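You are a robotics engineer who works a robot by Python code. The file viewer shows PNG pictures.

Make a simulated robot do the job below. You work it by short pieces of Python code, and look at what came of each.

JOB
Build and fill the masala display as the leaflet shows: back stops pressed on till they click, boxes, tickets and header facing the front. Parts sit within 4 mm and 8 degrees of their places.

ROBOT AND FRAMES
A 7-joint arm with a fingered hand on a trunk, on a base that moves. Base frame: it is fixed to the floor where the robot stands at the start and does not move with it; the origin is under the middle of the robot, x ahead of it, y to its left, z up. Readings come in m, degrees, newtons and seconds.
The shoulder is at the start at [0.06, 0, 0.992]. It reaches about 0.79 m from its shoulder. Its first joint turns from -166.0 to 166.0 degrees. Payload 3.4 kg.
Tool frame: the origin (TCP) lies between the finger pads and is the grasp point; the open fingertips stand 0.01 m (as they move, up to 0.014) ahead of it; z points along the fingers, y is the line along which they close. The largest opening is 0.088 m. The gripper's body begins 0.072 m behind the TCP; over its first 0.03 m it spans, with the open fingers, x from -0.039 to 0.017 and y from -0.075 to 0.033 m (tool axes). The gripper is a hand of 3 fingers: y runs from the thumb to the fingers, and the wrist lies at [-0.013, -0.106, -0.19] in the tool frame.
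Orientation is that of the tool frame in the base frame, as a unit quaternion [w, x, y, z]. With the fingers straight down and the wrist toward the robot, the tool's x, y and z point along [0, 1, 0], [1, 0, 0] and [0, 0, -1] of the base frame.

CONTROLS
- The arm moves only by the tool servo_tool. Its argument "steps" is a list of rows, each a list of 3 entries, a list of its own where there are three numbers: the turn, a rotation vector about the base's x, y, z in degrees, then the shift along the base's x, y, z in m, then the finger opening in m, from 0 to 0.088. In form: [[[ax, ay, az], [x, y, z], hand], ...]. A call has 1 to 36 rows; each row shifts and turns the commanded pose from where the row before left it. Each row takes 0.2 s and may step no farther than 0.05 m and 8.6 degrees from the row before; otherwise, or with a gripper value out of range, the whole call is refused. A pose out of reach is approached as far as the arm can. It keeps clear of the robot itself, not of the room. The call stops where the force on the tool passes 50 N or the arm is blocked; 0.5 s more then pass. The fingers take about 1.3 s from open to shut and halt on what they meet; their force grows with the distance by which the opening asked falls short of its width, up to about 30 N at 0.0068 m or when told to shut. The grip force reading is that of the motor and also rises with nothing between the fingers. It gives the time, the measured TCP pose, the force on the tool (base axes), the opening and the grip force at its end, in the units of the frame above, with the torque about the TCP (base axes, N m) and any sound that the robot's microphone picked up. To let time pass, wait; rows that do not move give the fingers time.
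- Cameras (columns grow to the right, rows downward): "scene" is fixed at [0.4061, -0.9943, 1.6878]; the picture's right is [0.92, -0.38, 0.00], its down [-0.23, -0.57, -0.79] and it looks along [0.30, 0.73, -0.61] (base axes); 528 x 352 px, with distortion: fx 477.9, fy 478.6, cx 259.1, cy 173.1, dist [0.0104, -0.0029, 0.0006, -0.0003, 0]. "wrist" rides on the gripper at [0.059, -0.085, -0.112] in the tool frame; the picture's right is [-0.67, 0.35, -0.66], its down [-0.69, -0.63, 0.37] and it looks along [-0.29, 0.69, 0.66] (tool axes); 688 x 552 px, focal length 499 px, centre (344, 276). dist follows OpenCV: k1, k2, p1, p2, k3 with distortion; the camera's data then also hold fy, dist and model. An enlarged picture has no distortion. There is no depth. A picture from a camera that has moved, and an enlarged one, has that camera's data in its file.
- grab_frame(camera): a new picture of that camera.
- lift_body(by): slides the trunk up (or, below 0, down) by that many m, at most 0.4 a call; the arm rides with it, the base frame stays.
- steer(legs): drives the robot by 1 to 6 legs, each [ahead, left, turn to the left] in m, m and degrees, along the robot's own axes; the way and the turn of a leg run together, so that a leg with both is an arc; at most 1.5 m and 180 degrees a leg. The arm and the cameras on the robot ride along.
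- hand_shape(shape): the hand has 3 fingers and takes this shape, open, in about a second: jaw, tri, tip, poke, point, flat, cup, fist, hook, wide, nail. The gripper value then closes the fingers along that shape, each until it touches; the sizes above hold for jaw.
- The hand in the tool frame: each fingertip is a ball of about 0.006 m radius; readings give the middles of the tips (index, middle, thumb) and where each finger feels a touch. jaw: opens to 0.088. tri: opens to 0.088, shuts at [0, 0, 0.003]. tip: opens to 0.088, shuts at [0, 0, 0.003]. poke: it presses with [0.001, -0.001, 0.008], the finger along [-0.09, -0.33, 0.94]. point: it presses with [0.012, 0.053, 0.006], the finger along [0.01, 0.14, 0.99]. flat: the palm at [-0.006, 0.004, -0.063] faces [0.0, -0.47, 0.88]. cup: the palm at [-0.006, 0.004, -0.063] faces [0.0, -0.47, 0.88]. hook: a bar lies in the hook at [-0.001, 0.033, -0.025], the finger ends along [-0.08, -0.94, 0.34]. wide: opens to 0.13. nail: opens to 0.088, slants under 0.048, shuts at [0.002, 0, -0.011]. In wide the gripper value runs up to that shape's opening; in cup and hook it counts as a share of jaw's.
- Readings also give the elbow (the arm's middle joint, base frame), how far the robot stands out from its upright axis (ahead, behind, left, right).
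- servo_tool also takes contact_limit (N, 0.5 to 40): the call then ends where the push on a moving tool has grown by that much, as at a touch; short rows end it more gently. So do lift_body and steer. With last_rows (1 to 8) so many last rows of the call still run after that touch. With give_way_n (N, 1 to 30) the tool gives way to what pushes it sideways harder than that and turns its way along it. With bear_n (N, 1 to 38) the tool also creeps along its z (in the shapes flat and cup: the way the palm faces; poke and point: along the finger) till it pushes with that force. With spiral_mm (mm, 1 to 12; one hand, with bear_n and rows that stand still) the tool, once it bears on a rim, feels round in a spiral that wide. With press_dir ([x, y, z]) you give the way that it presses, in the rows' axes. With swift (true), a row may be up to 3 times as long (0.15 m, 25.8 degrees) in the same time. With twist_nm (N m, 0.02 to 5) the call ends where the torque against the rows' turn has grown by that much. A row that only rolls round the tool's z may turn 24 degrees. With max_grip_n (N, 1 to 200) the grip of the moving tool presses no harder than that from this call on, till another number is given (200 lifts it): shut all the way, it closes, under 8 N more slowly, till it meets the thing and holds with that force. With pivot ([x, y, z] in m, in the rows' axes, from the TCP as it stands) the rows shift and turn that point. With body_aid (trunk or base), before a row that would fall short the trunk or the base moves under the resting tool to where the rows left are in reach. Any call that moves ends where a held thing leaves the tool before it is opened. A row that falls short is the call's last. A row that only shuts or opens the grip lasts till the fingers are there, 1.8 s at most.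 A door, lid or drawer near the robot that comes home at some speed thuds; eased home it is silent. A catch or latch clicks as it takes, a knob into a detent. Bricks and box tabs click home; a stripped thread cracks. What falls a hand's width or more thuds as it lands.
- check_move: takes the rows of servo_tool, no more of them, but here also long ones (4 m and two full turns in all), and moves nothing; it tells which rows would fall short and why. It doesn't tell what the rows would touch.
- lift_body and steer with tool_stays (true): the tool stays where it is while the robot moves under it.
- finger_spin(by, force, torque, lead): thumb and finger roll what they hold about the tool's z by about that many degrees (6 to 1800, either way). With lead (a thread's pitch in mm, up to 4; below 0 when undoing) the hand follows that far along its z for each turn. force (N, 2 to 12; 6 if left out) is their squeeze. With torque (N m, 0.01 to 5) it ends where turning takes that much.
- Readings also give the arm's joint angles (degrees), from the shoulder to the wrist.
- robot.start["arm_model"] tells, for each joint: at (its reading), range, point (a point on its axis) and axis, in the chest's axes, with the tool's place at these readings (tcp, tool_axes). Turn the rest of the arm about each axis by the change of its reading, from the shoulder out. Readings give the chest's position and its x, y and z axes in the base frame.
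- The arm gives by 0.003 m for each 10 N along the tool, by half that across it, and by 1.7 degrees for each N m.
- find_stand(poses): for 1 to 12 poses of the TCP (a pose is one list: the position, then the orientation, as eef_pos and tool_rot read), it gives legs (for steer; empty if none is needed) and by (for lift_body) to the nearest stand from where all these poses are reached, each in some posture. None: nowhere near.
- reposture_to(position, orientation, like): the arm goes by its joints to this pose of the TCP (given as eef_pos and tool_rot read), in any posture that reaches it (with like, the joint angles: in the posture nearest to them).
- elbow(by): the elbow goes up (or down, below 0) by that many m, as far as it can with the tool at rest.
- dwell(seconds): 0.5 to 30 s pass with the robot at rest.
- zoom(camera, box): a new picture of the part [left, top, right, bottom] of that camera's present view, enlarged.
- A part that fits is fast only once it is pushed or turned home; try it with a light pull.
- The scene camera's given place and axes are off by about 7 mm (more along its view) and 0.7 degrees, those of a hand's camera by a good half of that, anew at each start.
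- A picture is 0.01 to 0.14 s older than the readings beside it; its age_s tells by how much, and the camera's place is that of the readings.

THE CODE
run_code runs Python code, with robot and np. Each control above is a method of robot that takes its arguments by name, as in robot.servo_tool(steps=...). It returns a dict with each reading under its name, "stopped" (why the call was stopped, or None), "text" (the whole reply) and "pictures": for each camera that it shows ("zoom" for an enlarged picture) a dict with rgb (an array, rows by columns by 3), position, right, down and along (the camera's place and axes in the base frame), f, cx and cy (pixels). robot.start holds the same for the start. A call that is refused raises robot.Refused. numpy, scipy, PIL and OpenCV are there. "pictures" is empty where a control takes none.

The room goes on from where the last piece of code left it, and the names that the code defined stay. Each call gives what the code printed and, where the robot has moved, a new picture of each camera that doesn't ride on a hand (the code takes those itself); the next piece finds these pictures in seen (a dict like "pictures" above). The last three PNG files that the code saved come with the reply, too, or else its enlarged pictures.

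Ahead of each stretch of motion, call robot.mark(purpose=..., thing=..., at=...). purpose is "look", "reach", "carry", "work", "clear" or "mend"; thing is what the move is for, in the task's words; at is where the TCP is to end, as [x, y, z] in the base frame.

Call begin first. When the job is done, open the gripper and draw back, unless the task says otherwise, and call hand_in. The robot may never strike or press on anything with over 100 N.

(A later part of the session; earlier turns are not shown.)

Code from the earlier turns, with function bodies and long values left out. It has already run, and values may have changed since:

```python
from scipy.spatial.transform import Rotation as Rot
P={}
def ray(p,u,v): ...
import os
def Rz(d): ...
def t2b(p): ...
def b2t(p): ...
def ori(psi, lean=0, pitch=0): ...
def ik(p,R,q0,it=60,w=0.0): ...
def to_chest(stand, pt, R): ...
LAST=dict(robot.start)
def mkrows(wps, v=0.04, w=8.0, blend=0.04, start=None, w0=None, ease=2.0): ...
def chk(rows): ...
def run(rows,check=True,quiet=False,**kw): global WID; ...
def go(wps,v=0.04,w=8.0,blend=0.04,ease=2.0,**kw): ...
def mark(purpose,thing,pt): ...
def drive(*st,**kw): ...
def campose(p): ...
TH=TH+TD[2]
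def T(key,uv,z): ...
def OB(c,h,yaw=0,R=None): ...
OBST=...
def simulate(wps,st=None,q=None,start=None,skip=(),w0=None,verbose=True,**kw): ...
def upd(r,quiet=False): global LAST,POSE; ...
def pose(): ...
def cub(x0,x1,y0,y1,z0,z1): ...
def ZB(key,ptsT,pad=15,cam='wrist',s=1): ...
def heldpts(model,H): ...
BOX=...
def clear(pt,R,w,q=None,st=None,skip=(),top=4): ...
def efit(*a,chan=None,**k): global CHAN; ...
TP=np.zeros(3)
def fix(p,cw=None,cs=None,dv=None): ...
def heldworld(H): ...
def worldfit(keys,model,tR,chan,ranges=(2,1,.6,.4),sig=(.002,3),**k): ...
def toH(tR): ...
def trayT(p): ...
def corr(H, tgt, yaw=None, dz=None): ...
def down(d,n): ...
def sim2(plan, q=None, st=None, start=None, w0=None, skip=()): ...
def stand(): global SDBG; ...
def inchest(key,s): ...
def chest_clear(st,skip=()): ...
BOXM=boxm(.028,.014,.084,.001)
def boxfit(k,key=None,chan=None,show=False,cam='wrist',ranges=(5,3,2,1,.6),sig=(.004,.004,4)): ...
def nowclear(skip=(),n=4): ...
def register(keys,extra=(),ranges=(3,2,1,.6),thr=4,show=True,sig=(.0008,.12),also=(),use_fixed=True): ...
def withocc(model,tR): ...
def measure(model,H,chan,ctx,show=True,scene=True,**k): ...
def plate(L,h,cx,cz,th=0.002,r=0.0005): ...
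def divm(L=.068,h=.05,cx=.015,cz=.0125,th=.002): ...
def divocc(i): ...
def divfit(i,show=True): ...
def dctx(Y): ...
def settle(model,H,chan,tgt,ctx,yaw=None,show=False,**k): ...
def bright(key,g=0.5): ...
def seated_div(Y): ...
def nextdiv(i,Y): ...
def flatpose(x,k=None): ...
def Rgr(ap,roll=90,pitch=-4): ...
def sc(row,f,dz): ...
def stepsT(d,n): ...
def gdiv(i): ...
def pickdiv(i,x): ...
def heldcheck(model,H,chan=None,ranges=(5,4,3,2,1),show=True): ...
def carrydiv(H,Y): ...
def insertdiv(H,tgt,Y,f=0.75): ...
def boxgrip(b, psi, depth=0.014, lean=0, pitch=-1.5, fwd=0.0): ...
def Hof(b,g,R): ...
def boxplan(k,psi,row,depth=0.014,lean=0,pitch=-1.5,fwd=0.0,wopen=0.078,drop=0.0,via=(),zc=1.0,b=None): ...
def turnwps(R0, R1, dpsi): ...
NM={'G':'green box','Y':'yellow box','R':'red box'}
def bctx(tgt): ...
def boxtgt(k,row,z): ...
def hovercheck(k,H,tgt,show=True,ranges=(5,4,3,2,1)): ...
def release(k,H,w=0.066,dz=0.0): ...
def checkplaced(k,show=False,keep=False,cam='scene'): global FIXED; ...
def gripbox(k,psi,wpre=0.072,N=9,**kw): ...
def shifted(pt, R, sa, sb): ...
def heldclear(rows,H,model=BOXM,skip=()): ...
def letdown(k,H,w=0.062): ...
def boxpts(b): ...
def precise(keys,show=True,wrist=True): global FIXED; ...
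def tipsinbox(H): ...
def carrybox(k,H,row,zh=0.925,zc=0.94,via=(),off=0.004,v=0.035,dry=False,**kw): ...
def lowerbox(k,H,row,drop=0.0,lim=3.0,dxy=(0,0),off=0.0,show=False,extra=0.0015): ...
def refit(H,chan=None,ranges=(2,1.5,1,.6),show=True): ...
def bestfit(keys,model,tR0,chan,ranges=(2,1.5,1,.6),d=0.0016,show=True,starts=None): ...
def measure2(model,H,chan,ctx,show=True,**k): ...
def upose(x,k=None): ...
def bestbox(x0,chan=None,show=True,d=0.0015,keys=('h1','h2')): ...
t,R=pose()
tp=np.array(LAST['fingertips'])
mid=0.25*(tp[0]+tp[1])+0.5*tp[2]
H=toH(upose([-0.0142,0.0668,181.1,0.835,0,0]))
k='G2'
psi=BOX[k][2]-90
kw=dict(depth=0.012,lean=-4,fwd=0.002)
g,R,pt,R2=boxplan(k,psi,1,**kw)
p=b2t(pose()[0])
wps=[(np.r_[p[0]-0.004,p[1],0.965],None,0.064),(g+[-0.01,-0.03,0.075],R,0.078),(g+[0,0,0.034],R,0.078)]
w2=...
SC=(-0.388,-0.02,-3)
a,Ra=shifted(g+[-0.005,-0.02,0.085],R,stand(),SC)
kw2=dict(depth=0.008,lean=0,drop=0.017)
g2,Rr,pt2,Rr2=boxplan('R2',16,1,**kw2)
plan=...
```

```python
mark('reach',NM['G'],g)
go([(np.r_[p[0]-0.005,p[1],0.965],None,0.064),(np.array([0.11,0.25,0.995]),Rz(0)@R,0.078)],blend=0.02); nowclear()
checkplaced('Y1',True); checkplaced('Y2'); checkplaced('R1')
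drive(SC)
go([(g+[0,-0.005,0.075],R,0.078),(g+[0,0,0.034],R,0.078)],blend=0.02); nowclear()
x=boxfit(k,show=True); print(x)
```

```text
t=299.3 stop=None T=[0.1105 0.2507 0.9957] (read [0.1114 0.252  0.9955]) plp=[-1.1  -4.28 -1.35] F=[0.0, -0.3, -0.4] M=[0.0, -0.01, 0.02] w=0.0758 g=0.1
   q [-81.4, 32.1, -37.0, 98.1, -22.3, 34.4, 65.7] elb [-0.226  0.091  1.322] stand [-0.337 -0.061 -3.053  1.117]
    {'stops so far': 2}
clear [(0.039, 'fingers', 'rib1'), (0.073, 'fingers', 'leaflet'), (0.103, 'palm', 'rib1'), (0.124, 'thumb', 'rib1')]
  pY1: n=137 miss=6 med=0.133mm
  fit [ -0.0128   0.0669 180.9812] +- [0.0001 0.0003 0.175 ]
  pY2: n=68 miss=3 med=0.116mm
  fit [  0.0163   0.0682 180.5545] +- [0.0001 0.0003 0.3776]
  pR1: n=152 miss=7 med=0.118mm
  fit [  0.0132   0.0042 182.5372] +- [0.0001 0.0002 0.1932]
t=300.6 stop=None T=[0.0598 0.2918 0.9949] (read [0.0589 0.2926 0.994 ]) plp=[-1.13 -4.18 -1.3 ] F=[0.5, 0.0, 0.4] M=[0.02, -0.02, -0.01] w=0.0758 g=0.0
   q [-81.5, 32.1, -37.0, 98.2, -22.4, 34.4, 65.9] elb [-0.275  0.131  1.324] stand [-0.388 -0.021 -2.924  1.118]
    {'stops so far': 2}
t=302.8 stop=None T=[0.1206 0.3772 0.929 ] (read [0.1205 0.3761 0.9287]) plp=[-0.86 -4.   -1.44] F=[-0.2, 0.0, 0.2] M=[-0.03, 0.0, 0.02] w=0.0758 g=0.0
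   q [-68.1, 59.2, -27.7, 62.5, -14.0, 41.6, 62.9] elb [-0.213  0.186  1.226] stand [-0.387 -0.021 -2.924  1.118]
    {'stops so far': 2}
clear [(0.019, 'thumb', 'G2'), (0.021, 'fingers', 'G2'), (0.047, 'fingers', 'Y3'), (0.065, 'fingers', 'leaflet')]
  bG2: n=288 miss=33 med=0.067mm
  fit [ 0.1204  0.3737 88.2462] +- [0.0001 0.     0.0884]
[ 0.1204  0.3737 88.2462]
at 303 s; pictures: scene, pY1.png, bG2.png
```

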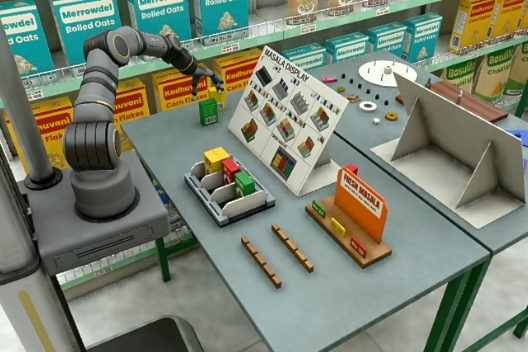

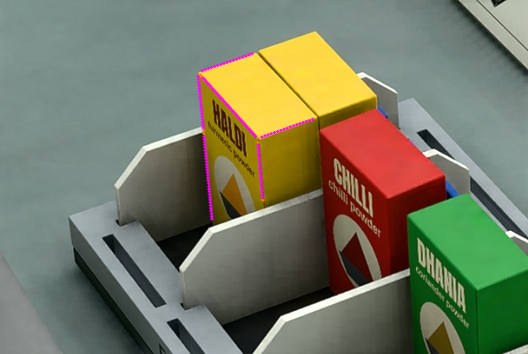

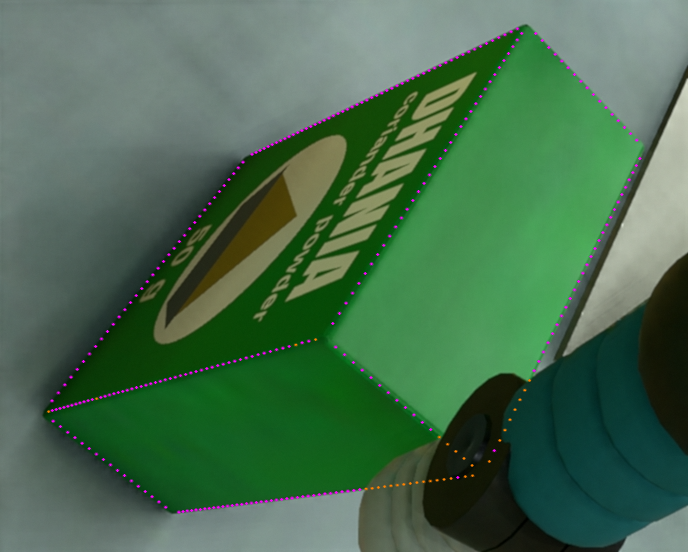

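```python
kw=dict(depth=0.013,lean=-4,fwd=0.0015)
H=gripbox(k,BOX[k][2]-90,**kw); tipsinbox(H); os.remove('h1.png'); os.remove('h2.png')
assert all(t is not None for t in LAST['touch'])
H=carrybox(k,H,1,via=[((0.03,0.14),ori(45,-4,-1.5))]); tipsinbox(H)
```

```text
t=305.4 stop=None T=[0.1194 0.3767 0.8955] (read [0.1196 0.3759 0.8943]) plp=[-1.86 -4.14 -1.44] F=[-0.5, -0.4, 0.9] M=[0.01, 0.01, -0.01] w=0.052 g=8.9
   q [-68.3, 63.8, -28.1, 61.2, -13.9, 39.8, 66.2] elb [-0.21   0.196  1.206] stand [-0.387 -0.021 -2.924  1.118]
    {'mean force': [-0.04, 0.27, -0.13], 'touch': [[0.0053, 0.0278, 0.003], [-0.0091, 0.0284, 0.0029], [-0.0001, -0.0283, 0.0028]], 'stops so far': 2}
  tips [[0.0052, 0.032, 0.0029], [-0.0088, 0.0316, 0.0042], [0.0007, -0.0321, 0.0031]] touch [[0.0053, 0.0278, 0.003], [-0.0091, 0.0284, 0.0029], [-0.0001, -0.0283, 0.0028]]
  h1: n=205 miss=116 med=0.099mm
  h2: n=282 miss=39 med=0.248mm
  fit [-0.0004 -0.0004 -0.0008 -0.2081 -0.2558 -1.0685] +- [0.0001 0.0001 0.0001 0.1381 0.1517 0.126 ]
  at [0.1199 0.3733 0.8192] yaw,pitch,roll [87.18  0.24 -0.23]
  slip mm (tool) [-0.3 -0.5  0.8] turn [-0.2 -0.3  1.1]
  H [ 0.0022 -0.0014  0.0763]
  tips in box frame (front+, y, below top) mm [[8.5, -31.7, 10.2], [-5.5, -31.5, 10.6], [3.0, 32.3, 11.5]]
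17 rows; q [  11.   12.  -13.  120.   40.   72. -140.] margin 14 elb [-0.25 -0.05  1.37] [(0.043, 'fingers', 'Y3'), (0.065, 'fingers', 'leaflet'), (0.077, 'palm', 'Y3'), (0.078, 'fingers', 'pG1'), (0.078, 'fingers', 'pR1'), (0.078, 'thumb', 'pG1')]
held [(0.012, 'pG1'), (0.017, 'pR1'), (0.025, 'pY1'), (0.025, 'pY2'), (0.039, 'stopL'), (0.041, 'stopM')]
True 
t=309.9 stop=None T=[-0.0208 -0.0669  1.003 ] (read [-0.0215 -0.0667  1.0018]) plp=[90.99 -3.9  -1.17] F=[0.1, 0.2, -0.6] M=[0.0, 0.0, -0.02] w=0.0507 g=8.7
   q [12.6, 11.7, -11.4, 119.2, 39.3, 71.8, -139.6] elb [-0.243 -0.052  1.364] stand [-0.388 -0.022 -2.924  1.118]
    {'touch': [[0.0052, 0.0286, 0.0039], [-0.0084, 0.0285, 0.0032], [0.0001, -0.0279, 0.0027]], 'stops so far': 2}
  touch [[0.0052, 0.0286, 0.0039], [-0.0084, 0.0285, 0.0032], [0.0001, -0.0279, 0.0027]]
  reg h4: n=812 med=0.108mm  reg h1: n=229 med=0.147mm dv [-2.66   -0.6439  1.3298] [-0.0188  0.1071 -0.1623]
  h1: n=226 miss=95 med=0.267mm
  h2: n=233 miss=88 med=0.228mm
  fit [ 0.      0.0004 -0.0013 -1.6215 -0.0044  1.5752] +- [0.0001 0.0003 0.0004 0.3329 0.1184 0.1732]
  at [-0.0177 -0.0663  0.9254] yaw,pitch,roll [-178.39   -0.27    1.64]
err [ 0.74 -0.73  0.36] yaw 1.61 pitch,roll [-0.27  1.64] slip [0.  0.4 1.4]
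  tips in box frame (front+, y, below top) mm [[7.8, -27.7, 10.0], [-5.7, -29.4, 6.8], [3.0, 34.9, 10.7]]
at 310 s; pictures: scene, h4.png, h1.png, h2.png
```

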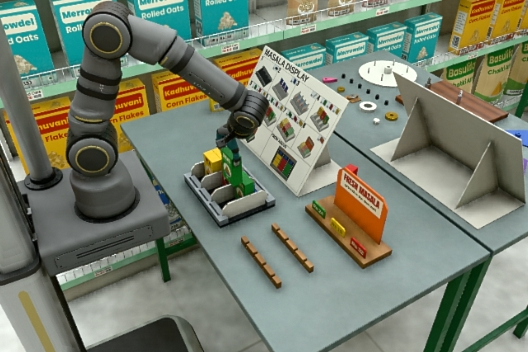

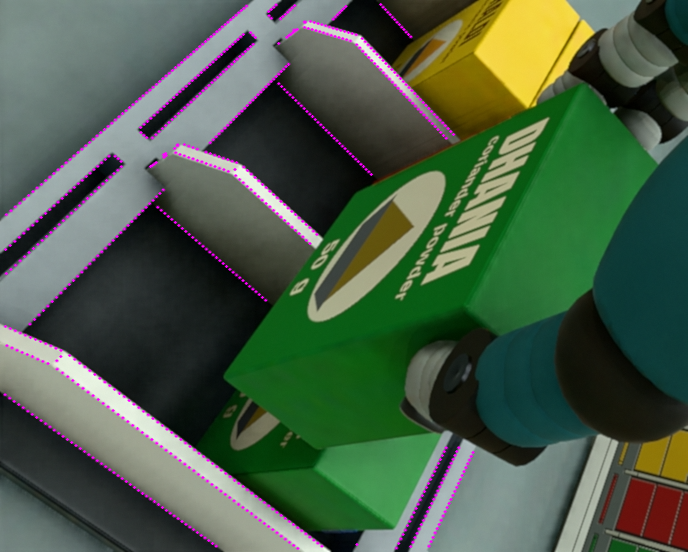

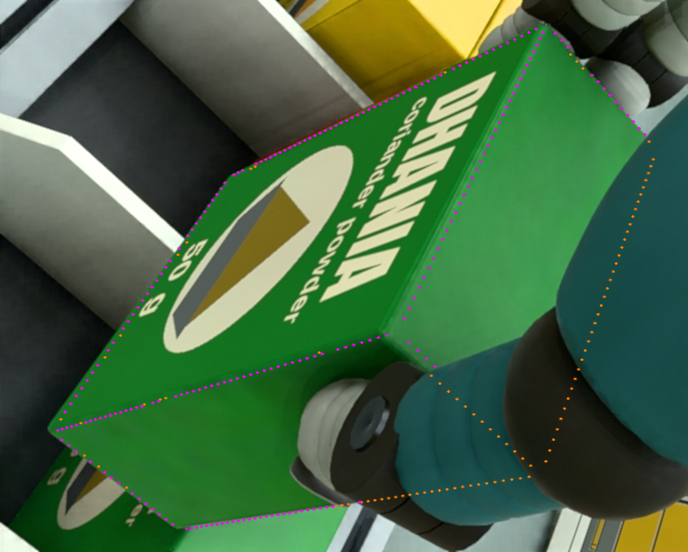

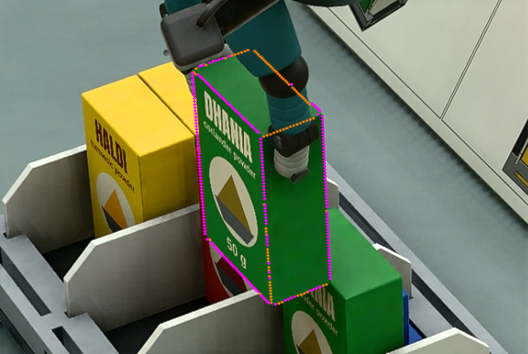

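```python
tg=boxtgt(k,1,0.925)
H2=measure2(BOXM,H,None,bctx(tg),ranges=(3,2,1,.6)); tipsinbox(H2)
t,R=pose(); tp=np.array(LAST['fingertips']); mid=0.25*(tp[0]+tp[1])+0.5*tp[2]; print(b2t(t+R@mid))
```

```text
reg h4: n=804 med=0.103mm  reg h1: n=287 med=0.150mm dv [-2.7863 -0.7604  1.2955] [-0.0296  0.1294 -0.1799]
  scores [(np.float64(0.8), [-16.9, -65.0, 924.9]), (np.float64(0.8), [-16.9, -65.0, 924.9]), (np.float64(0.8), [-16.9, -65.0, 924.9]), (np.float64(0.79), [-16.9, -65.0, 924.9])]
  h1: n=184 miss=137 med=0.046mm
  h2: n=174 miss=147 med=0.228mm
  fit [ 0.      0.0001  0.      0.1304 -0.0391 -0.0169] +- [0.0001 0.0002 0.0002 0.1733 0.0776 0.0934]
  at [-0.0168 -0.0649  0.9249] yaw,pitch,roll [-178.2     0.98    0.08]
  tips in box frame (front+, y, below top) mm [[7.0, -28.4, 10.1], [-6.6, -30.2, 7.3], [2.4, 34.2, 9.3]]
[-0.0194 -0.0674  0.9999]
at 310 s; pictures: h1.png, h2.png
```

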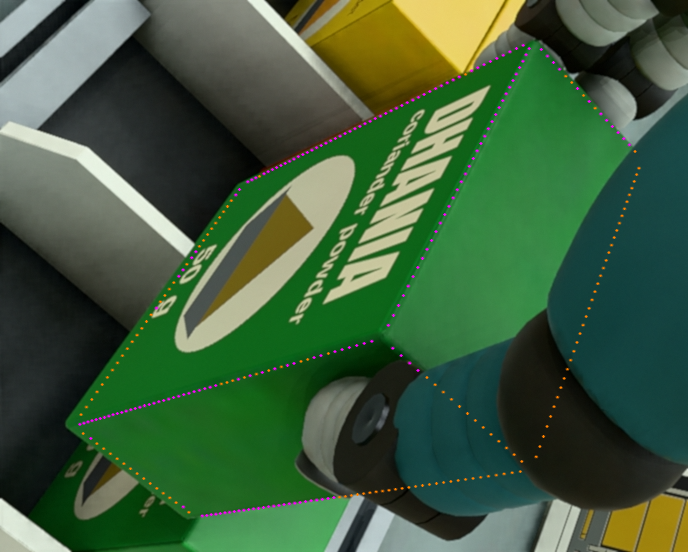

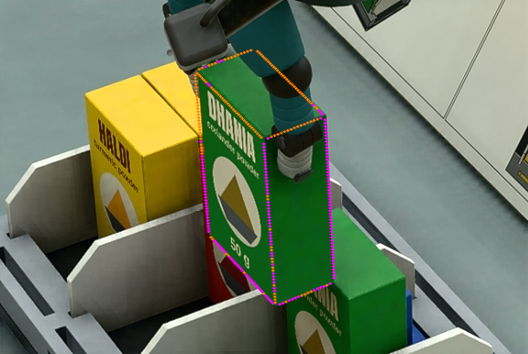

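```python
for ch in ('green',None):
    tRw=worldfit(['h1'],BOXM,heldworld(H),ch,ranges=(4,3,2,1,.6),show=ch is None)
tRs=worldfit(['h2'],withocc(BOXM,heldworld(H)),heldworld(H),None,ranges=(3,2,1,.6),show=True)
tipsinbox(toH(tRw))
```

```text
h1: n=222 miss=99 med=0.077mm
  fit [-0.0006 -0.0003  0.0004  0.8266 -0.3784 -1.0335] +- [0.0001 0.0001 0.0003 0.1717 0.0847 0.108 ]
  at [-0.0184 -0.0664  0.9257] yaw,pitch,roll [-179.43    0.25    0.89]
  h1: n=212 miss=109 med=0.100mm
  fit [-0.      0.0004 -0.0012  0.8126 -0.3002  0.1648] +- [0.0001 0.0002 0.0005 0.2237 0.0939 0.1523]
  at [-0.0177 -0.0658  0.9242] yaw,pitch,roll [-178.23    0.18    0.9 ]
  h2: n=232 miss=89 med=0.117mm
  fit [ 0.0003  0.0002  0.0001  0.6284 -0.0871 -0.7816] +- [0.0006 0.0018 0.0016 0.3312 0.111  0.1835]
  at [-0.0173 -0.0661  0.9255] yaw,pitch,roll [-179.17   -0.07    1.04]
  tips in box frame (front+, y, below top) mm [[7.2, -28.2, 9.1], [-6.4, -29.9, 6.0], [2.6, 34.4, 9.1]]
at 310 s; pictures: h1.png, h2.png
```

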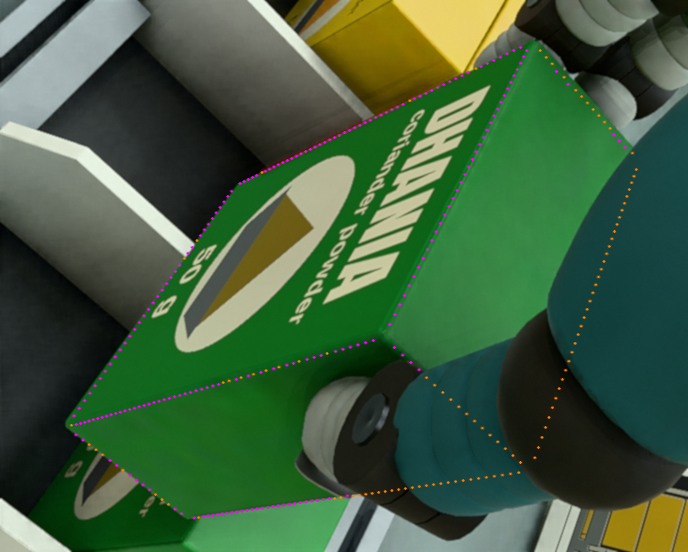

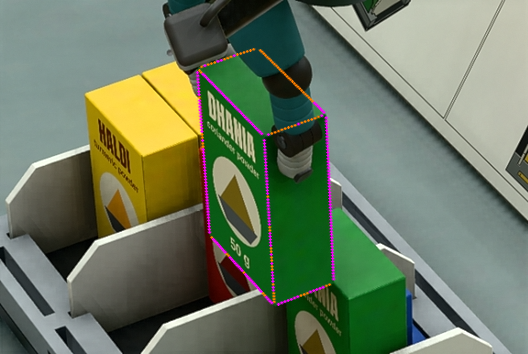

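```python
def regpose(key):
    global POSE
    a=fix(P[key],dv=np.zeros(6)); b=fix(P[key]); Ma=np.array([a['right'],a['down'],a['along']]).T; Mb=np.array([b['right'],b['down'],b['along']]).T
    dR=Mb@Ma.T; t,R=P[key]['tcp']; POSE=(b['position']+dR@(t-a['position']),dR@R)
RAW=None
def measure(model,H,chan,ctx,show=True,scene=True,**k):
    global POSE
    POSE=campose(robot.grab_frame(camera='wrist')['pictures']['wrist'])
    pts=heldpts(model,H)
    ZB('h1',pts); ZB('h4',pts+list(ctx),pad=20)
    if scene: ZB('h2',pts,pad=8,cam='scene')
    register(['h4','h1'],extra=[(model,*heldworld(H))],show=show,sig=(.0008,.05)); regpose('h4')
    tR=worldfit(['h1','h2'] if scene else ['h1'],withocc(model,heldworld(H)),heldworld(H),chan,show=show,**k); return toH(tR)
regpose('h4'); print(b2t(pose()[0]))
H=toH(upose([-0.0178,-0.0662,180.8,0.9255,0.1,0.9])); tipsinbox(H)
H=lowerbox(k,H,1,off=0.0035,dxy=(0.0008,0),show=True)
```

```text
[-0.0223 -0.0664  1.0008]
  tips in box frame (front+, y, below top) mm [[9.2, -29.0, 12.7], [-4.3, -31.0, 9.5], [3.5, 33.5, 12.7]]
t=315.1 stop=stopped in row 22: the force on the tool changed by as much as was asked; the commanded pose now lies on the row's line, as far along as the tool got T=[-0.0182 -0.0663  0.9077] (read [-0.017  -0.0662  0.9077]) plp=[90.39 -3.59 -2.11] F=[0.1, 0.4, 0.1] M=[-0.01, -0.04, -0.02] w=0.0497 g=9.0
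   q [15.2, 27.0, -8.9, 120.0, 46.8, 61.1, -151.8] elb [-0.185 -0.074  1.334] stand [-0.388 -0.022 -2.924  1.118]
    {'touch': [[0.005, 0.0285, 0.0029], [-0.0089, 0.028, 0.0045], [0.0, -0.0275, 0.0019]], 'stops so far': 2, 'stopped in row 22': "the force on the tool changed by as much as was asked; the commanded pose now lies on the row's line, as far along as the tool got"}
  reg h4: n=634 med=0.144mm  reg h1: n=173 med=0.181mm dv [-0.3625  0.1231  1.3505] [-0.0938 -0.0464 -0.0292]
  h1: n=146 miss=87 med=0.121mm
  h2: n=116 miss=93 med=0.099mm
  fit [-0.004  -0.0029  0.0019 -0.5862  2.2086  0.2802] +- [0.0002 0.0006 0.0006 0.2859 0.1259 0.164 ]
  at [-0.0184 -0.0668  0.8331] yaw,pitch,roll [-179.59   -2.68    0.3 ]
err [-4.73 -1.28  1.95] yaw 0.41 pitch,roll [-2.68  0.3 ] slip [ 4.3 -2.2 -2.3]
  tips in box frame (front+, y, below top) mm [[6.7, -32.2, 12.5], [-7.0, -32.9, 12.4], [2.0, 31.5, 14.7]]
at 315 s; pictures: scene, h4.png, h2.png
```

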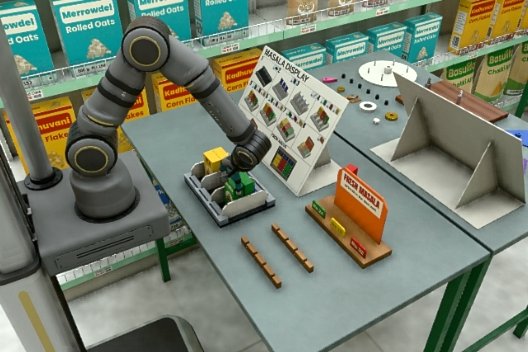

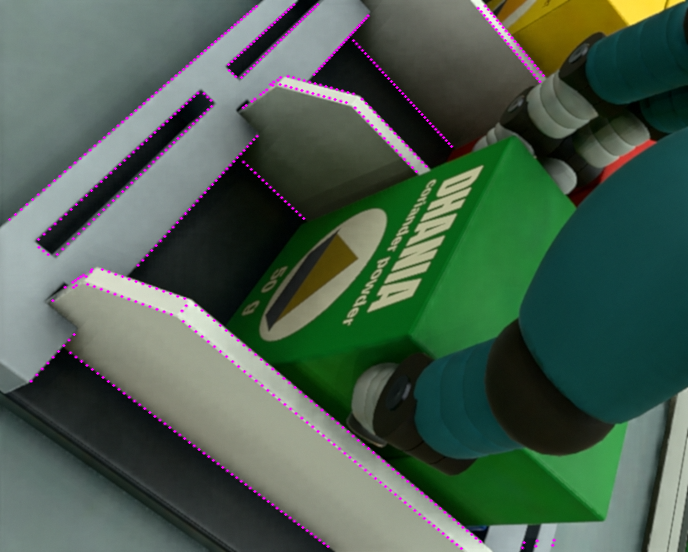

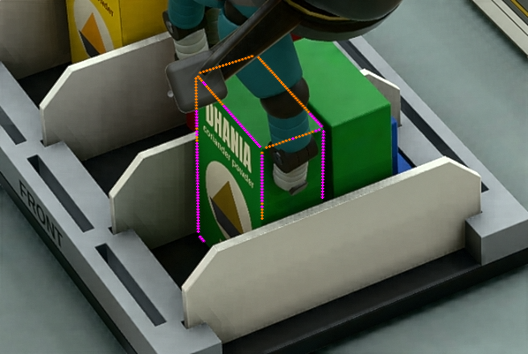

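```python
tg=trayT((-0.0138,-0.066,0.835))
mark('carry',NM['G'],b2t(pose()[0]))
row_=sc(corr(H,tg,yaw=180+TP[2],dz=0),0.95,0.0); print(row_)
run([[[0,0,0],[0,0,0.002],0],row_,[[0,0,0],[0,0,0],0]],check=False)
H=hovercheck(k,H,tg,ranges=(2,1.5,1)); os.remove('h4.png'); tipsinbox(H)
```

```text
[[0.6846224644547219, -2.469443390823489, -0.3735273919333151], [0.000916538990594895, 0.0009906313240837085, 0.0], 0.0]
t=316.6 stop=None T=[-0.0165 -0.0642  0.9094] (read [-0.0157 -0.0639  0.9106]) plp=[89.94 -5.96 -2.24] F=[0.3, -0.1, -0.8] M=[0.02, 0.01, -0.02] w=0.0497 g=9.0
   q [15.9, 25.6, -8.4, 121.7, 48.6, 59.9, -154.2] elb [-0.195 -0.074  1.337] stand [-0.388 -0.021 -2.924  1.118]
    {'touch': [[0.0057, 0.0281, 0.0035], [-0.0092, 0.0278, 0.0047], [0.0001, -0.0274, 0.0017]], 'stops so far': 2}
  reg h4: n=616 med=0.144mm  reg h1: n=158 med=0.166mm dv [0.5527 0.0251 0.2639] [ 0.0077 -0.0584 -0.0405]
  h1: n=163 miss=78 med=0.092mm
  h2: n=133 miss=86 med=0.173mm
  fit [-0.0001  0.0007 -0.0007  0.155   0.2614 -0.1292] +- [0.0002 0.0005 0.0005 0.2416 0.1112 0.1488]
  at [-0.0137 -0.064   0.8356] yaw,pitch,roll [179.83  -0.59  -0.07]
err [0.16 1.52 0.55] yaw -0.17 pitch,roll [-0.59 -0.07] slip [0.  0.7 0.7]
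  tips in box frame (front+, y, below top) mm [[7.1, -31.7, 12.0], [-6.6, -32.4, 11.8], [2.2, 32.0, 13.9]]
at 317 s; pictures: scene, h1.png, h2.png
```

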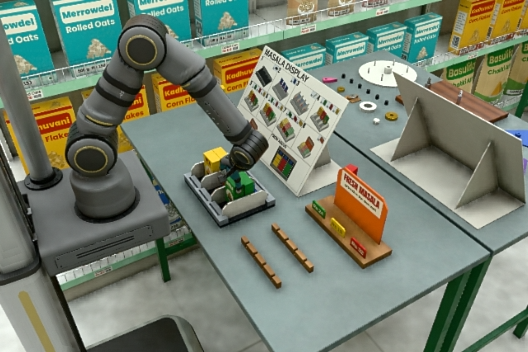

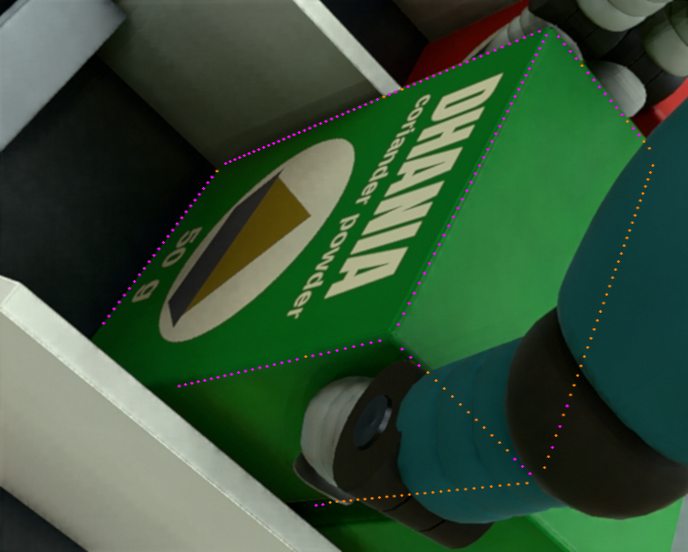

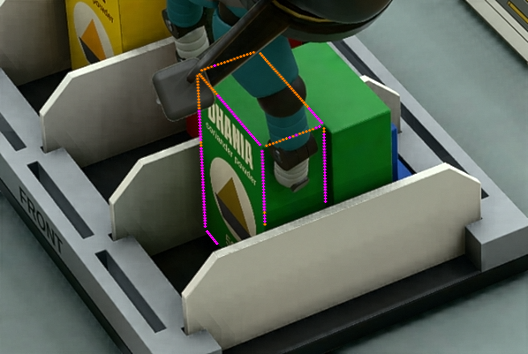

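```python
run(stepsT([0,-0.0014,-0.0015],1)+stepsT([0,0,-0.003],2),check=False,contact_limit=4)
release(k,H,0.064)
# header outline from the scene camera
ZB('hd',np.array([[0.14,-0.42,0.82],[0.3,-0.13,0.99],[0.14,-0.13,0.82],[0.3,-0.42,0.99]]),3,cam='scene',s=2)
```

```text
t=317.5 stop=None T=[-0.0154 -0.0665  0.9074] (read [-0.016  -0.0658  0.9078]) plp=[89.94 -5.99 -2.16] F=[-0.6, -0.1, 0.0] M=[-0.05, 0.0, -0.02] w=0.0497 g=9.0
   q [16.2, 26.5, -8.3, 121.3, 48.8, 59.7, -154.7] elb [-0.191 -0.077  1.337] stand [-0.388 -0.022 -2.924  1.118]
    {'touch': [[0.005, 0.0278, 0.0033], [-0.0095, 0.0281, 0.0042], [-0.0001, -0.0285, 0.0029]], 'stops so far': 2}
at 319 s; pictures: scene, hd.png
```

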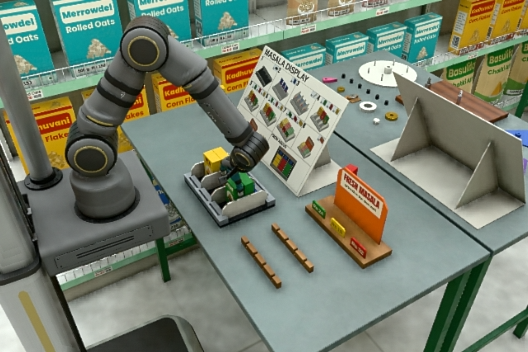

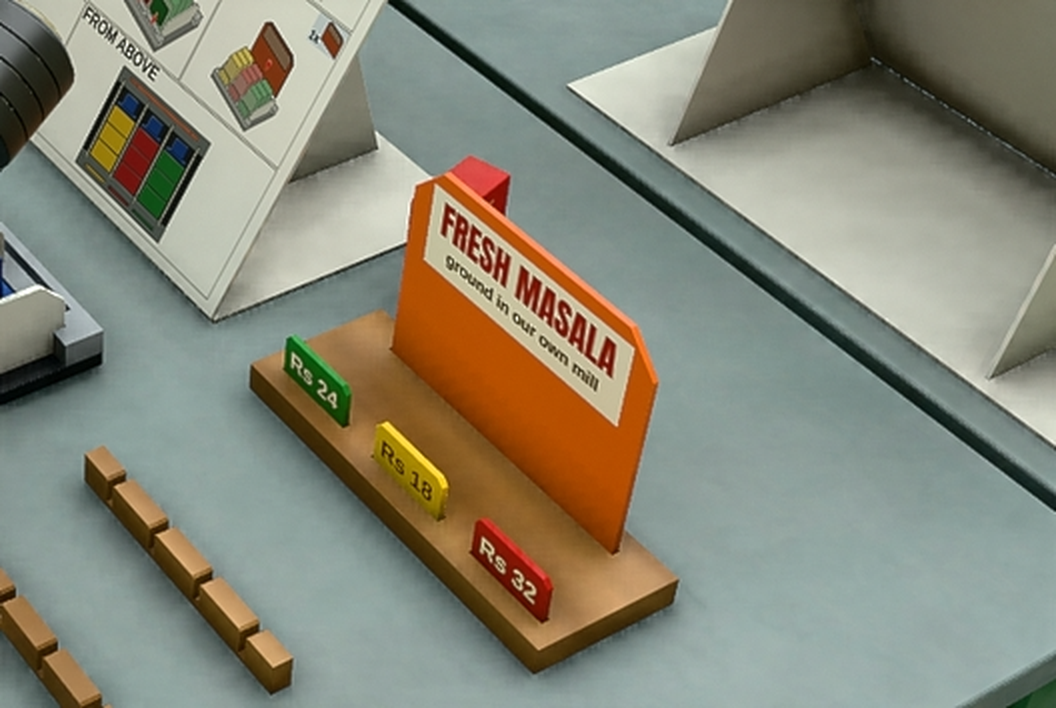

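```python
for nm,uv in dict(bl=(392,348),br=(617,552),c1=(250,365),c2=(383,309),c3=(678,579),c4=(537,650)).items(): print(nm,T('hd',uv,0.836))
print('foot',T('hd',(535,672),0.82),T('hd',(676,601),0.82))
def onX(key,uv,X):
    o,d=ray(fix(P[key]),*uv); a=b2t(o); b=b2t(o+d)-a; return a+b*(X-a[0])/b[0]
for uv in [(416,184),(441,175),(636,326),(657,382)]: print(onX('hd',uv,0.215))
for uv in [(284,371),(346,427),(374,457),(441,519),(472,553),(545,621)]: print('tk',T('hd',uv,0.836))
k='R2'
for lean in (0,-6,-10,-14):
    g,R=boxgrip(BOX[k],16,0.008,lean); print(lean)
    q_,ok=ik(*to_chest(stand(),g,R),np.array([9,65,-17,54,59,41,-70.])); print(ok,q_.round(),clear(None,None,0.072,q_,stand(),['table','R2'],5))
```

```text
bl [ 0.2204 -0.1978  0.836 ]
br [ 0.2223 -0.3785  0.836 ]
c1 [ 0.1451 -0.1691  0.836 ]
c2 [ 0.2364 -0.1687  0.836 ]
c3 [ 0.2357 -0.4078  0.836 ]
c4 [ 0.1459 -0.4078  0.836 ]
foot [ 0.147  -0.4082  0.82  ] [ 0.2372 -0.4085  0.82  ]
[ 0.215  -0.2072  0.9582]
[ 0.215  -0.225   0.9756]
[ 0.215  -0.3682  0.9807]
[ 0.215  -0.387   0.9603]
tk [ 0.1582 -0.1827  0.836 ]
tk [ 0.1606 -0.2359  0.836 ]
tk [ 0.1595 -0.2618  0.836 ]
tk [ 0.1612 -0.3153  0.836 ]
tk [ 0.1597 -0.342   0.836 ]
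tk [ 0.1613 -0.3955  0.836 ]
0
True [  9.  65. -17.  54.  59.  41. -70.] [(0.002, 'wrist', 'header'), (0.007, 'palm', 'header'), (0.013, 'thumb', 'header'), (0.045, 'palm', 'leaflet'), (0.048, 'wrist', 'leaflet')]
-6
True [  6.  62. -18.  60.  59.  34. -74.] [(0.005, 'wrist', 'header'), (0.009, 'palm', 'header'), (0.018, 'thumb', 'header'), (0.036, 'palm', 'leaflet'), (0.037, 'wrist', 'leaflet')]
-10
True [  4.  60. -18.  64.  59.  29. -76.] [(0.008, 'wrist', 'header'), (0.012, 'palm', 'header'), (0.02, 'thumb', 'header'), (0.03, 'palm', 'leaflet'), (0.031, 'wrist', 'leaflet')]
-14
True [  2.  59. -18.  67.  59.  24. -79.] [(0.012, 'wrist', 'header'), (0.015, 'palm', 'header'), (0.022, 'thumb', 'header'), (0.024, 'palm', 'leaflet'), (0.024, 'wrist', 'leaflet')]
at 319 s; pictures: none, as the robot has not moved
```

```python
HEAD=dict(polys=[plate(0.09,0.15,0.02,0.02)])
hp=lambda x,k=None:(t2b([x[0],x[1],x[3]]),Rz(TH+x[2])@Rot.from_euler('X',x[4],degrees=True).as_matrix())
print(np.array(HEAD['polys'][0]['V']).round(4)[::2])
xH=efit(['hd'],dict(HEAD,occ=[cub(-.12,.12,-.02,.08,-0.004,0.012)]),hp,np.array([0.2225,-0.288,90,0.824,0]),[.003,.003,1,.001,1],ranges=(6,4,2,1),chan='orange',show=True)
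OBST['header']=OB([xH[0]-0.001,xH[1],0.90],[0.003,0.07,0.076]); OBST['header2']=OB([xH[0]-0.001,xH[1],0.89],[0.003,0.09,0.066]); OBST['header3']=OB([xH[0]-0.001,xH[1]+0.07,0.956],[0.003,0.0142,0.0142],R=Rot.from_euler('X',45,degrees=True).as_matrix())
kw=dict(depth=0.008,lean=-8)
g,R,pt,R2=boxplan(k,16,1,drop=0.018,**kw); p=b2t(pose()[0])
wps=[(np.r_[p[0]-0.003,p[1],0.97],None,0.064),(np.array([0.13,-0.17,1.03]),ori(38,-8,-1.5),0.074),(np.r_[g[0],g[1],1.02],R,0.074),(g+[0,0,0.03],R,0.074)]
q_,c_=simulate(wps,skip=['table','pG2'],blend=0.025)
q_,c_=simulate([(g,R,0.072)],q=q_,start=c_,skip=['table','R2'],w0=0.074)
w2=[(np.r_[g[:2],1.02],R,0.054),(np.array([0.17,-0.158,1.02]),ori(30,-8,-1.5),0.054),(np.r_[pt[:2],1.02],R2,0.054),(pt,R2,0.054)]
simulate(w2,q=q_,start=c_,skip=['table','R2'],w0=0.054)
print(chk(mkrows(wps+[(g,R,0.072)]+w2,blend=0.02))[1][:200])
```

```text
[[-0.0895 -0.0015  0.0005]
 [ 0.0895 -0.0015  0.0005]
 [ 0.0895 -0.0015  0.1298]
 [ 0.0698 -0.0015  0.1495]
 [-0.0698 -0.0015  0.1495]
 [-0.0895 -0.0015  0.1298]]
  hd: n=335 miss=148 med=0.112mm
  fit [ 0.2136 -0.2967 90.0768  0.827   1.4276] +- [0.0022 0.002  0.1893 0.0022 0.2177]
16 rows; q [  5.  57. -18.  63.  54.  33. -71.] margin 18 elb [-0.09 -0.07  1.23] [(0.0, 'fingers', 'pR1'), (0.006, 'fingers', 'pG1'), (0.014, 'thumb', 'pG1'), (0.017, 'thumb', 'R2'), (0.018, 'fingers', 'R2'), (0.019, 'fingers', 'leaflet')]
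3 rows; q [  6.  61. -15.  62.  56.  30. -74.] margin 57 elb [-0.09 -0.07  1.22] [(0.025, 'wrist', 'header'), (0.025, 'wrist', 'header3'), (0.027, 'thumb', 'header2'), (0.028, 'thumb', 'header3'), (0.029, 'wrist', 'header2'), (0.03, 'palm', 'header3')]
18 rows; q [   9.   18.   -5.  129.   54.   53. -150.] margin 18 elb [-0.22 -0.05  1.36] [(0.003, 'fingers', 'pY1'), (0.003, 'thumb', 'pG2'), (0.005, 'fingers', 'pR1'), (0.008, 'fingers', 'pY2'), (0.013, 'thumb', 'pG1'), (0.013, 'thumb', 'pR1')]
every row is in reach
fingertips at the last pose, as now bent (base frame): [[0.672, 0.033, 0.922], [0.686, 0.035, 0.924], [0.689, -0.042, 0.922]]
at 319 s; pictures: scene, hd.png
```

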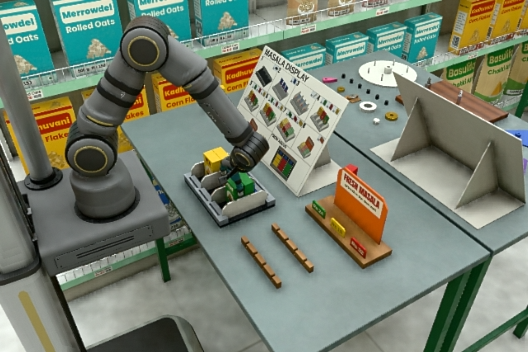

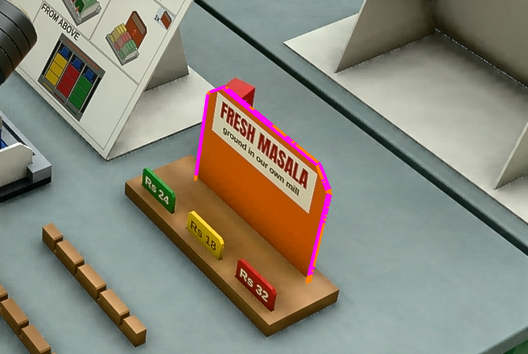

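```python
OBST['header']=OB([0.221,-0.288,0.90],[0.004,0.07,0.076]); OBST['header2']=OB([0.221,-0.288,0.89],[0.004,0.09,0.066]); OBST['header3']=OB([0.221,-0.218,0.956],[0.004,0.0142,0.0142],R=Rot.from_euler('X',45,degrees=True).as_matrix())
wps=[(np.r_[p[0]-0.004,p[1],0.97],None,0.064),(np.array([0.13,-0.175,1.035]),ori(38,-8,-1.5),0.072),(np.r_[g[0],g[1]-0.004,1.025],R,0.074),(g+[0,0,0.034],R,0.074)]
simulate(wps,skip=['table','pG2','pR1','pG1'],blend=0.025)
mark('reach',NM['R'],g); go(wps,blend=0.025,v=0.035); nowclear()
checkplaced('G2'); checkplaced('G1'); checkplaced('R1')
x=boxfit(k,show=True); print(x)
ZB('hd',np.array([[0.14,-0.25,0.88],[0.33,-0.1,1.08],[0.14,-0.1,0.88],[0.33,-0.25,1.08]]),3,cam='scene',s=2)
```

```text
16 rows; q [  5.  57. -18.  63.  54.  33. -70.] margin 18 elb [-0.09 -0.07  1.23] [(0.015, 'thumb', 'header2'), (0.015, 'thumb', 'header3'), (0.021, 'thumb', 'R2'), (0.022, 'fingers', 'R2'), (0.024, 'fingers', 'leaflet'), (0.024, 'thumb', 'div-0.099')]
t=322.7 stop=None T=[ 0.284  -0.1683  0.9303] (read [ 0.284  -0.1671  0.9307]) plp=[16.61 -8.34 -1.8 ] F=[0.1, -0.5, 0.1] M=[0.02, 0.02, 0.02] w=0.0717 g=0.1
   q [5.3, 57.2, -17.4, 62.5, 54.2, 33.3, -71.5] elb [-0.094 -0.069  1.231] stand [-0.388 -0.022 -2.924  1.119]
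    {'stops so far': 2}
clear [(0.015, 'thumb', 'header2'), (0.015, 'thumb', 'header3'), (0.019, 'thumb', 'R2'), (0.022, 'fingers', 'R2')]
  pG2: n=175 miss=14 med=0.123mm
  fit [ -0.0123  -0.0646 179.8219] +- [0.0001 0.0002 0.1892]
  pG1: n=106 miss=8 med=0.101mm
  fit [  0.0166  -0.0652 180.8404] +- [0.0001 0.0002 0.2651]
  pR1: n=135 miss=5 med=0.139mm
  fit [  0.0132   0.0042 182.603 ] +- [0.0001 0.0002 0.3049]
  bR2: n=298 miss=23 med=0.078mm
  fit [  0.2846  -0.1687 105.6826] +- [0.0001 0.     0.1087]
[  0.2846  -0.1687 105.6826]
at 323 s; pictures: scene, bR2.png, hd.png
```

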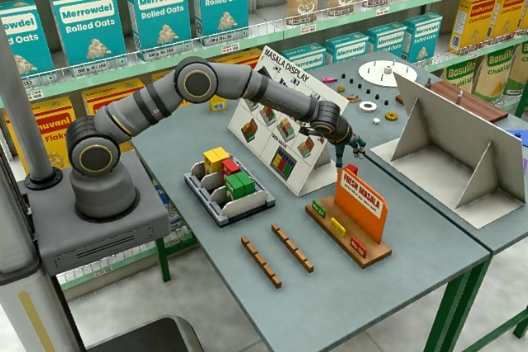

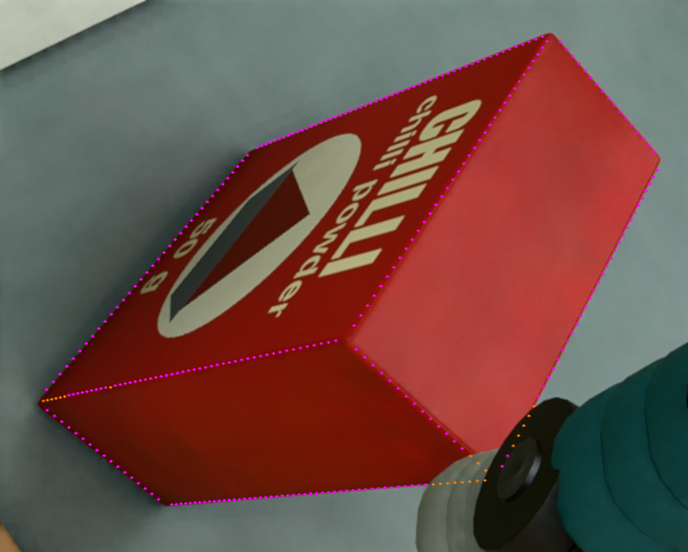

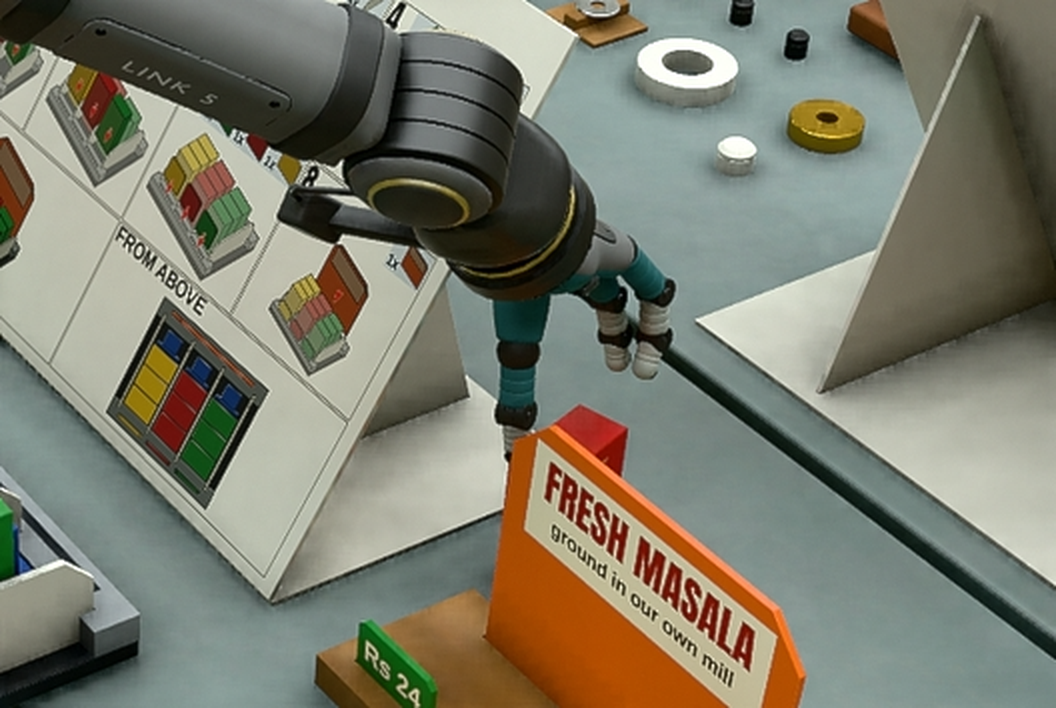

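```python
kw=dict(depth=0.009,lean=-8,fwd=0.0)
H=gripbox(k,BOX[k][2]-90,wpre=0.070,**kw); tipsinbox(H); nowclear()
```

```text
t=325.2 stop=None T=[ 0.2823 -0.1665  0.8962] (read [ 0.2812 -0.1657  0.8972]) plp=[15.94 -7.97 -1.42] F=[0.0, 0.0, -0.3] M=[-0.03, -0.03, 0.0] w=0.0508 g=9.2
   q [6.3, 60.5, -15.1, 62.6, 55.5, 30.1, -73.5] elb [-0.091 -0.075  1.22 ] stand [-0.387 -0.022 -2.924  1.118]
    {'mean force': [0.08, -0.2, 0.07], 'touch': [[0.0049, 0.0288, 0.0027], [-0.0089, 0.0292, 0.003], [0.0007, -0.0269, 0.0022]], 'stops so far': 2}
  tips [[0.0057, 0.033, 0.003], [-0.0097, 0.0331, 0.0027], [0.0004, -0.0308, 0.0015]] touch [[0.0049, 0.0288, 0.0027], [-0.0089, 0.0292, 0.003], [0.0007, -0.0269, 0.0022]]
  h1: n=248 miss=73 med=0.202mm
  h2: n=129 miss=192 med=0.144mm
  fit [-0.0009 -0.0001 -0.0002 -0.1374  0.0345 -0.0579] +- [0.0002 0.0002 0.0001 0.1553 0.2514 0.1584]
  at [ 0.2837 -0.1687  0.8198] yaw,pitch,roll [105.62   0.11   0.09]
  slip mm (tool) [ 0.3 -0.8  0.1] turn [ 0.1 -0.1  0. ]
  H [ 0.0082 -0.0012  0.076 ]
  tips in box frame (front+, y, below top) mm [[7.7, -32.2, 10.5], [-7.5, -32.3, 8.1], [2.3, 31.6, 10.0]]
clear [(0.017, 'wrist', 'header'), (0.017, 'wrist', 'header3'), (0.02, 'palm', 'header3'), (0.02, 'thumb', 'header3')]
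at 325 s; pictures: scene, h1.png, h2.png
```

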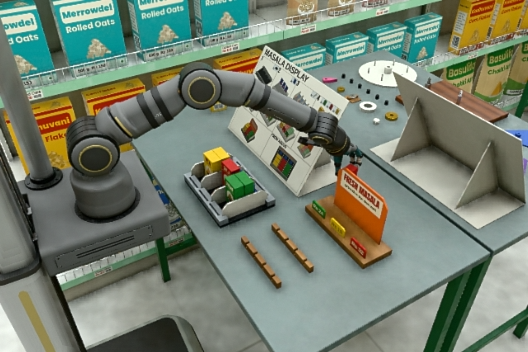

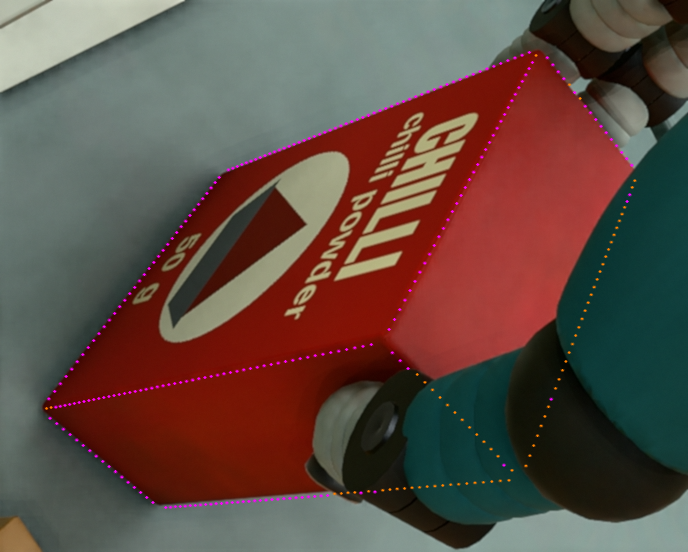

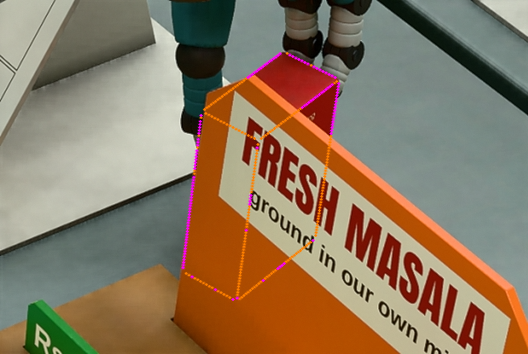

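```python
via=[((0.265,-0.168,1.075),None),((0.14,-0.155,1.075),ori(38,-8,-1.5))]
_=carrybox(k,H,1,via=via,off=0.006,dry=True)
H=carrybox(k,H,1,via=via,off=0.006); tipsinbox(H)
```

```text
17 rows; q [   4.    4.  -10.  129.   46.   62. -138.] margin 18 elb [-0.27 -0.04  1.38] [(0.018, 'thumb', 'header2'), (0.018, 'thumb', 'header3'), (0.023, 'fingers', 'leaflet'), (0.023, 'wrist', 'header'), (0.023, 'wrist', 'header3'), (0.026, 'palm', 'header')]
held [(0.011, 'pR1'), (0.013, 'pG2'), (0.014, 'pY1'), (0.016, 'pG1'), (0.018, 'pY2'), (0.018, 'tstand')]
True 
17 rows; q [   4.    4.  -10.  129.   46.   62. -138.] margin 18 elb [-0.27 -0.04  1.38] [(0.018, 'thumb', 'header2'), (0.018, 'thumb', 'header3'), (0.023, 'fingers', 'leaflet'), (0.023, 'wrist', 'header'), (0.023, 'wrist', 'header3'), (0.026, 'palm', 'header')]
held [(0.011, 'pR1'), (0.013, 'pG2'), (0.014, 'pY1'), (0.016, 'pG1'), (0.018, 'pY2'), (0.018, 'tstand')]
True 
t=329.4 stop=None T=[-0.0244  0.0005  1.0023] (read [-0.0243  0.0014  1.0032]) plp=[89.95 -7.81 -1.5 ] F=[0.2, -0.1, -0.6] M=[-0.01, -0.02, -0.03] w=0.0508 g=8.7
   q [3.7, 3.7, -9.8, 129.2, 46.0, 61.9, -136.9] elb [-0.278 -0.038  1.377] stand [-0.388 -0.022 -2.924  1.118]
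    {'touch': [[0.0051, 0.0281, 0.0026], [-0.0085, 0.0279, 0.0039], [0.0015, -0.0268, 0.0028]], 'stops so far': 2}
  touch [[0.0051, 0.0281, 0.0026], [-0.0085, 0.0279, 0.0039], [0.0015, -0.0268, 0.0028]]
  reg h4: n=549 med=0.108mm  reg h1: n=142 med=0.079mm dv [-0.9478 -0.5171  0.6273] [-0.0416  0.1318 -0.2031]
  h1: n=235 miss=86 med=0.328mm
  h2: n=258 miss=63 med=0.171mm
  fit [ 0.0005 -0.0002 -0.0002  0.0779  0.0119 -0.9893] +- [0.0001 0.0003 0.0003 0.2442 0.1111 0.1315]
  at [-0.0218  0.0015  0.9251] yaw,pitch,roll [178.71   0.19  -0.06]
err [-1.34  1.09  0.09] yaw -1.29 pitch,roll [ 0.19 -0.06] slip [-0.4 -0.3  0.2]
  tips in box frame (front+, y, below top) mm [[8.4, -31.1, 10.3], [-5.9, -32.3, 9.1], [1.9, 32.7, 11.7]]
at 329 s; pictures: scene, h4.png, h1.png, h2.png
```

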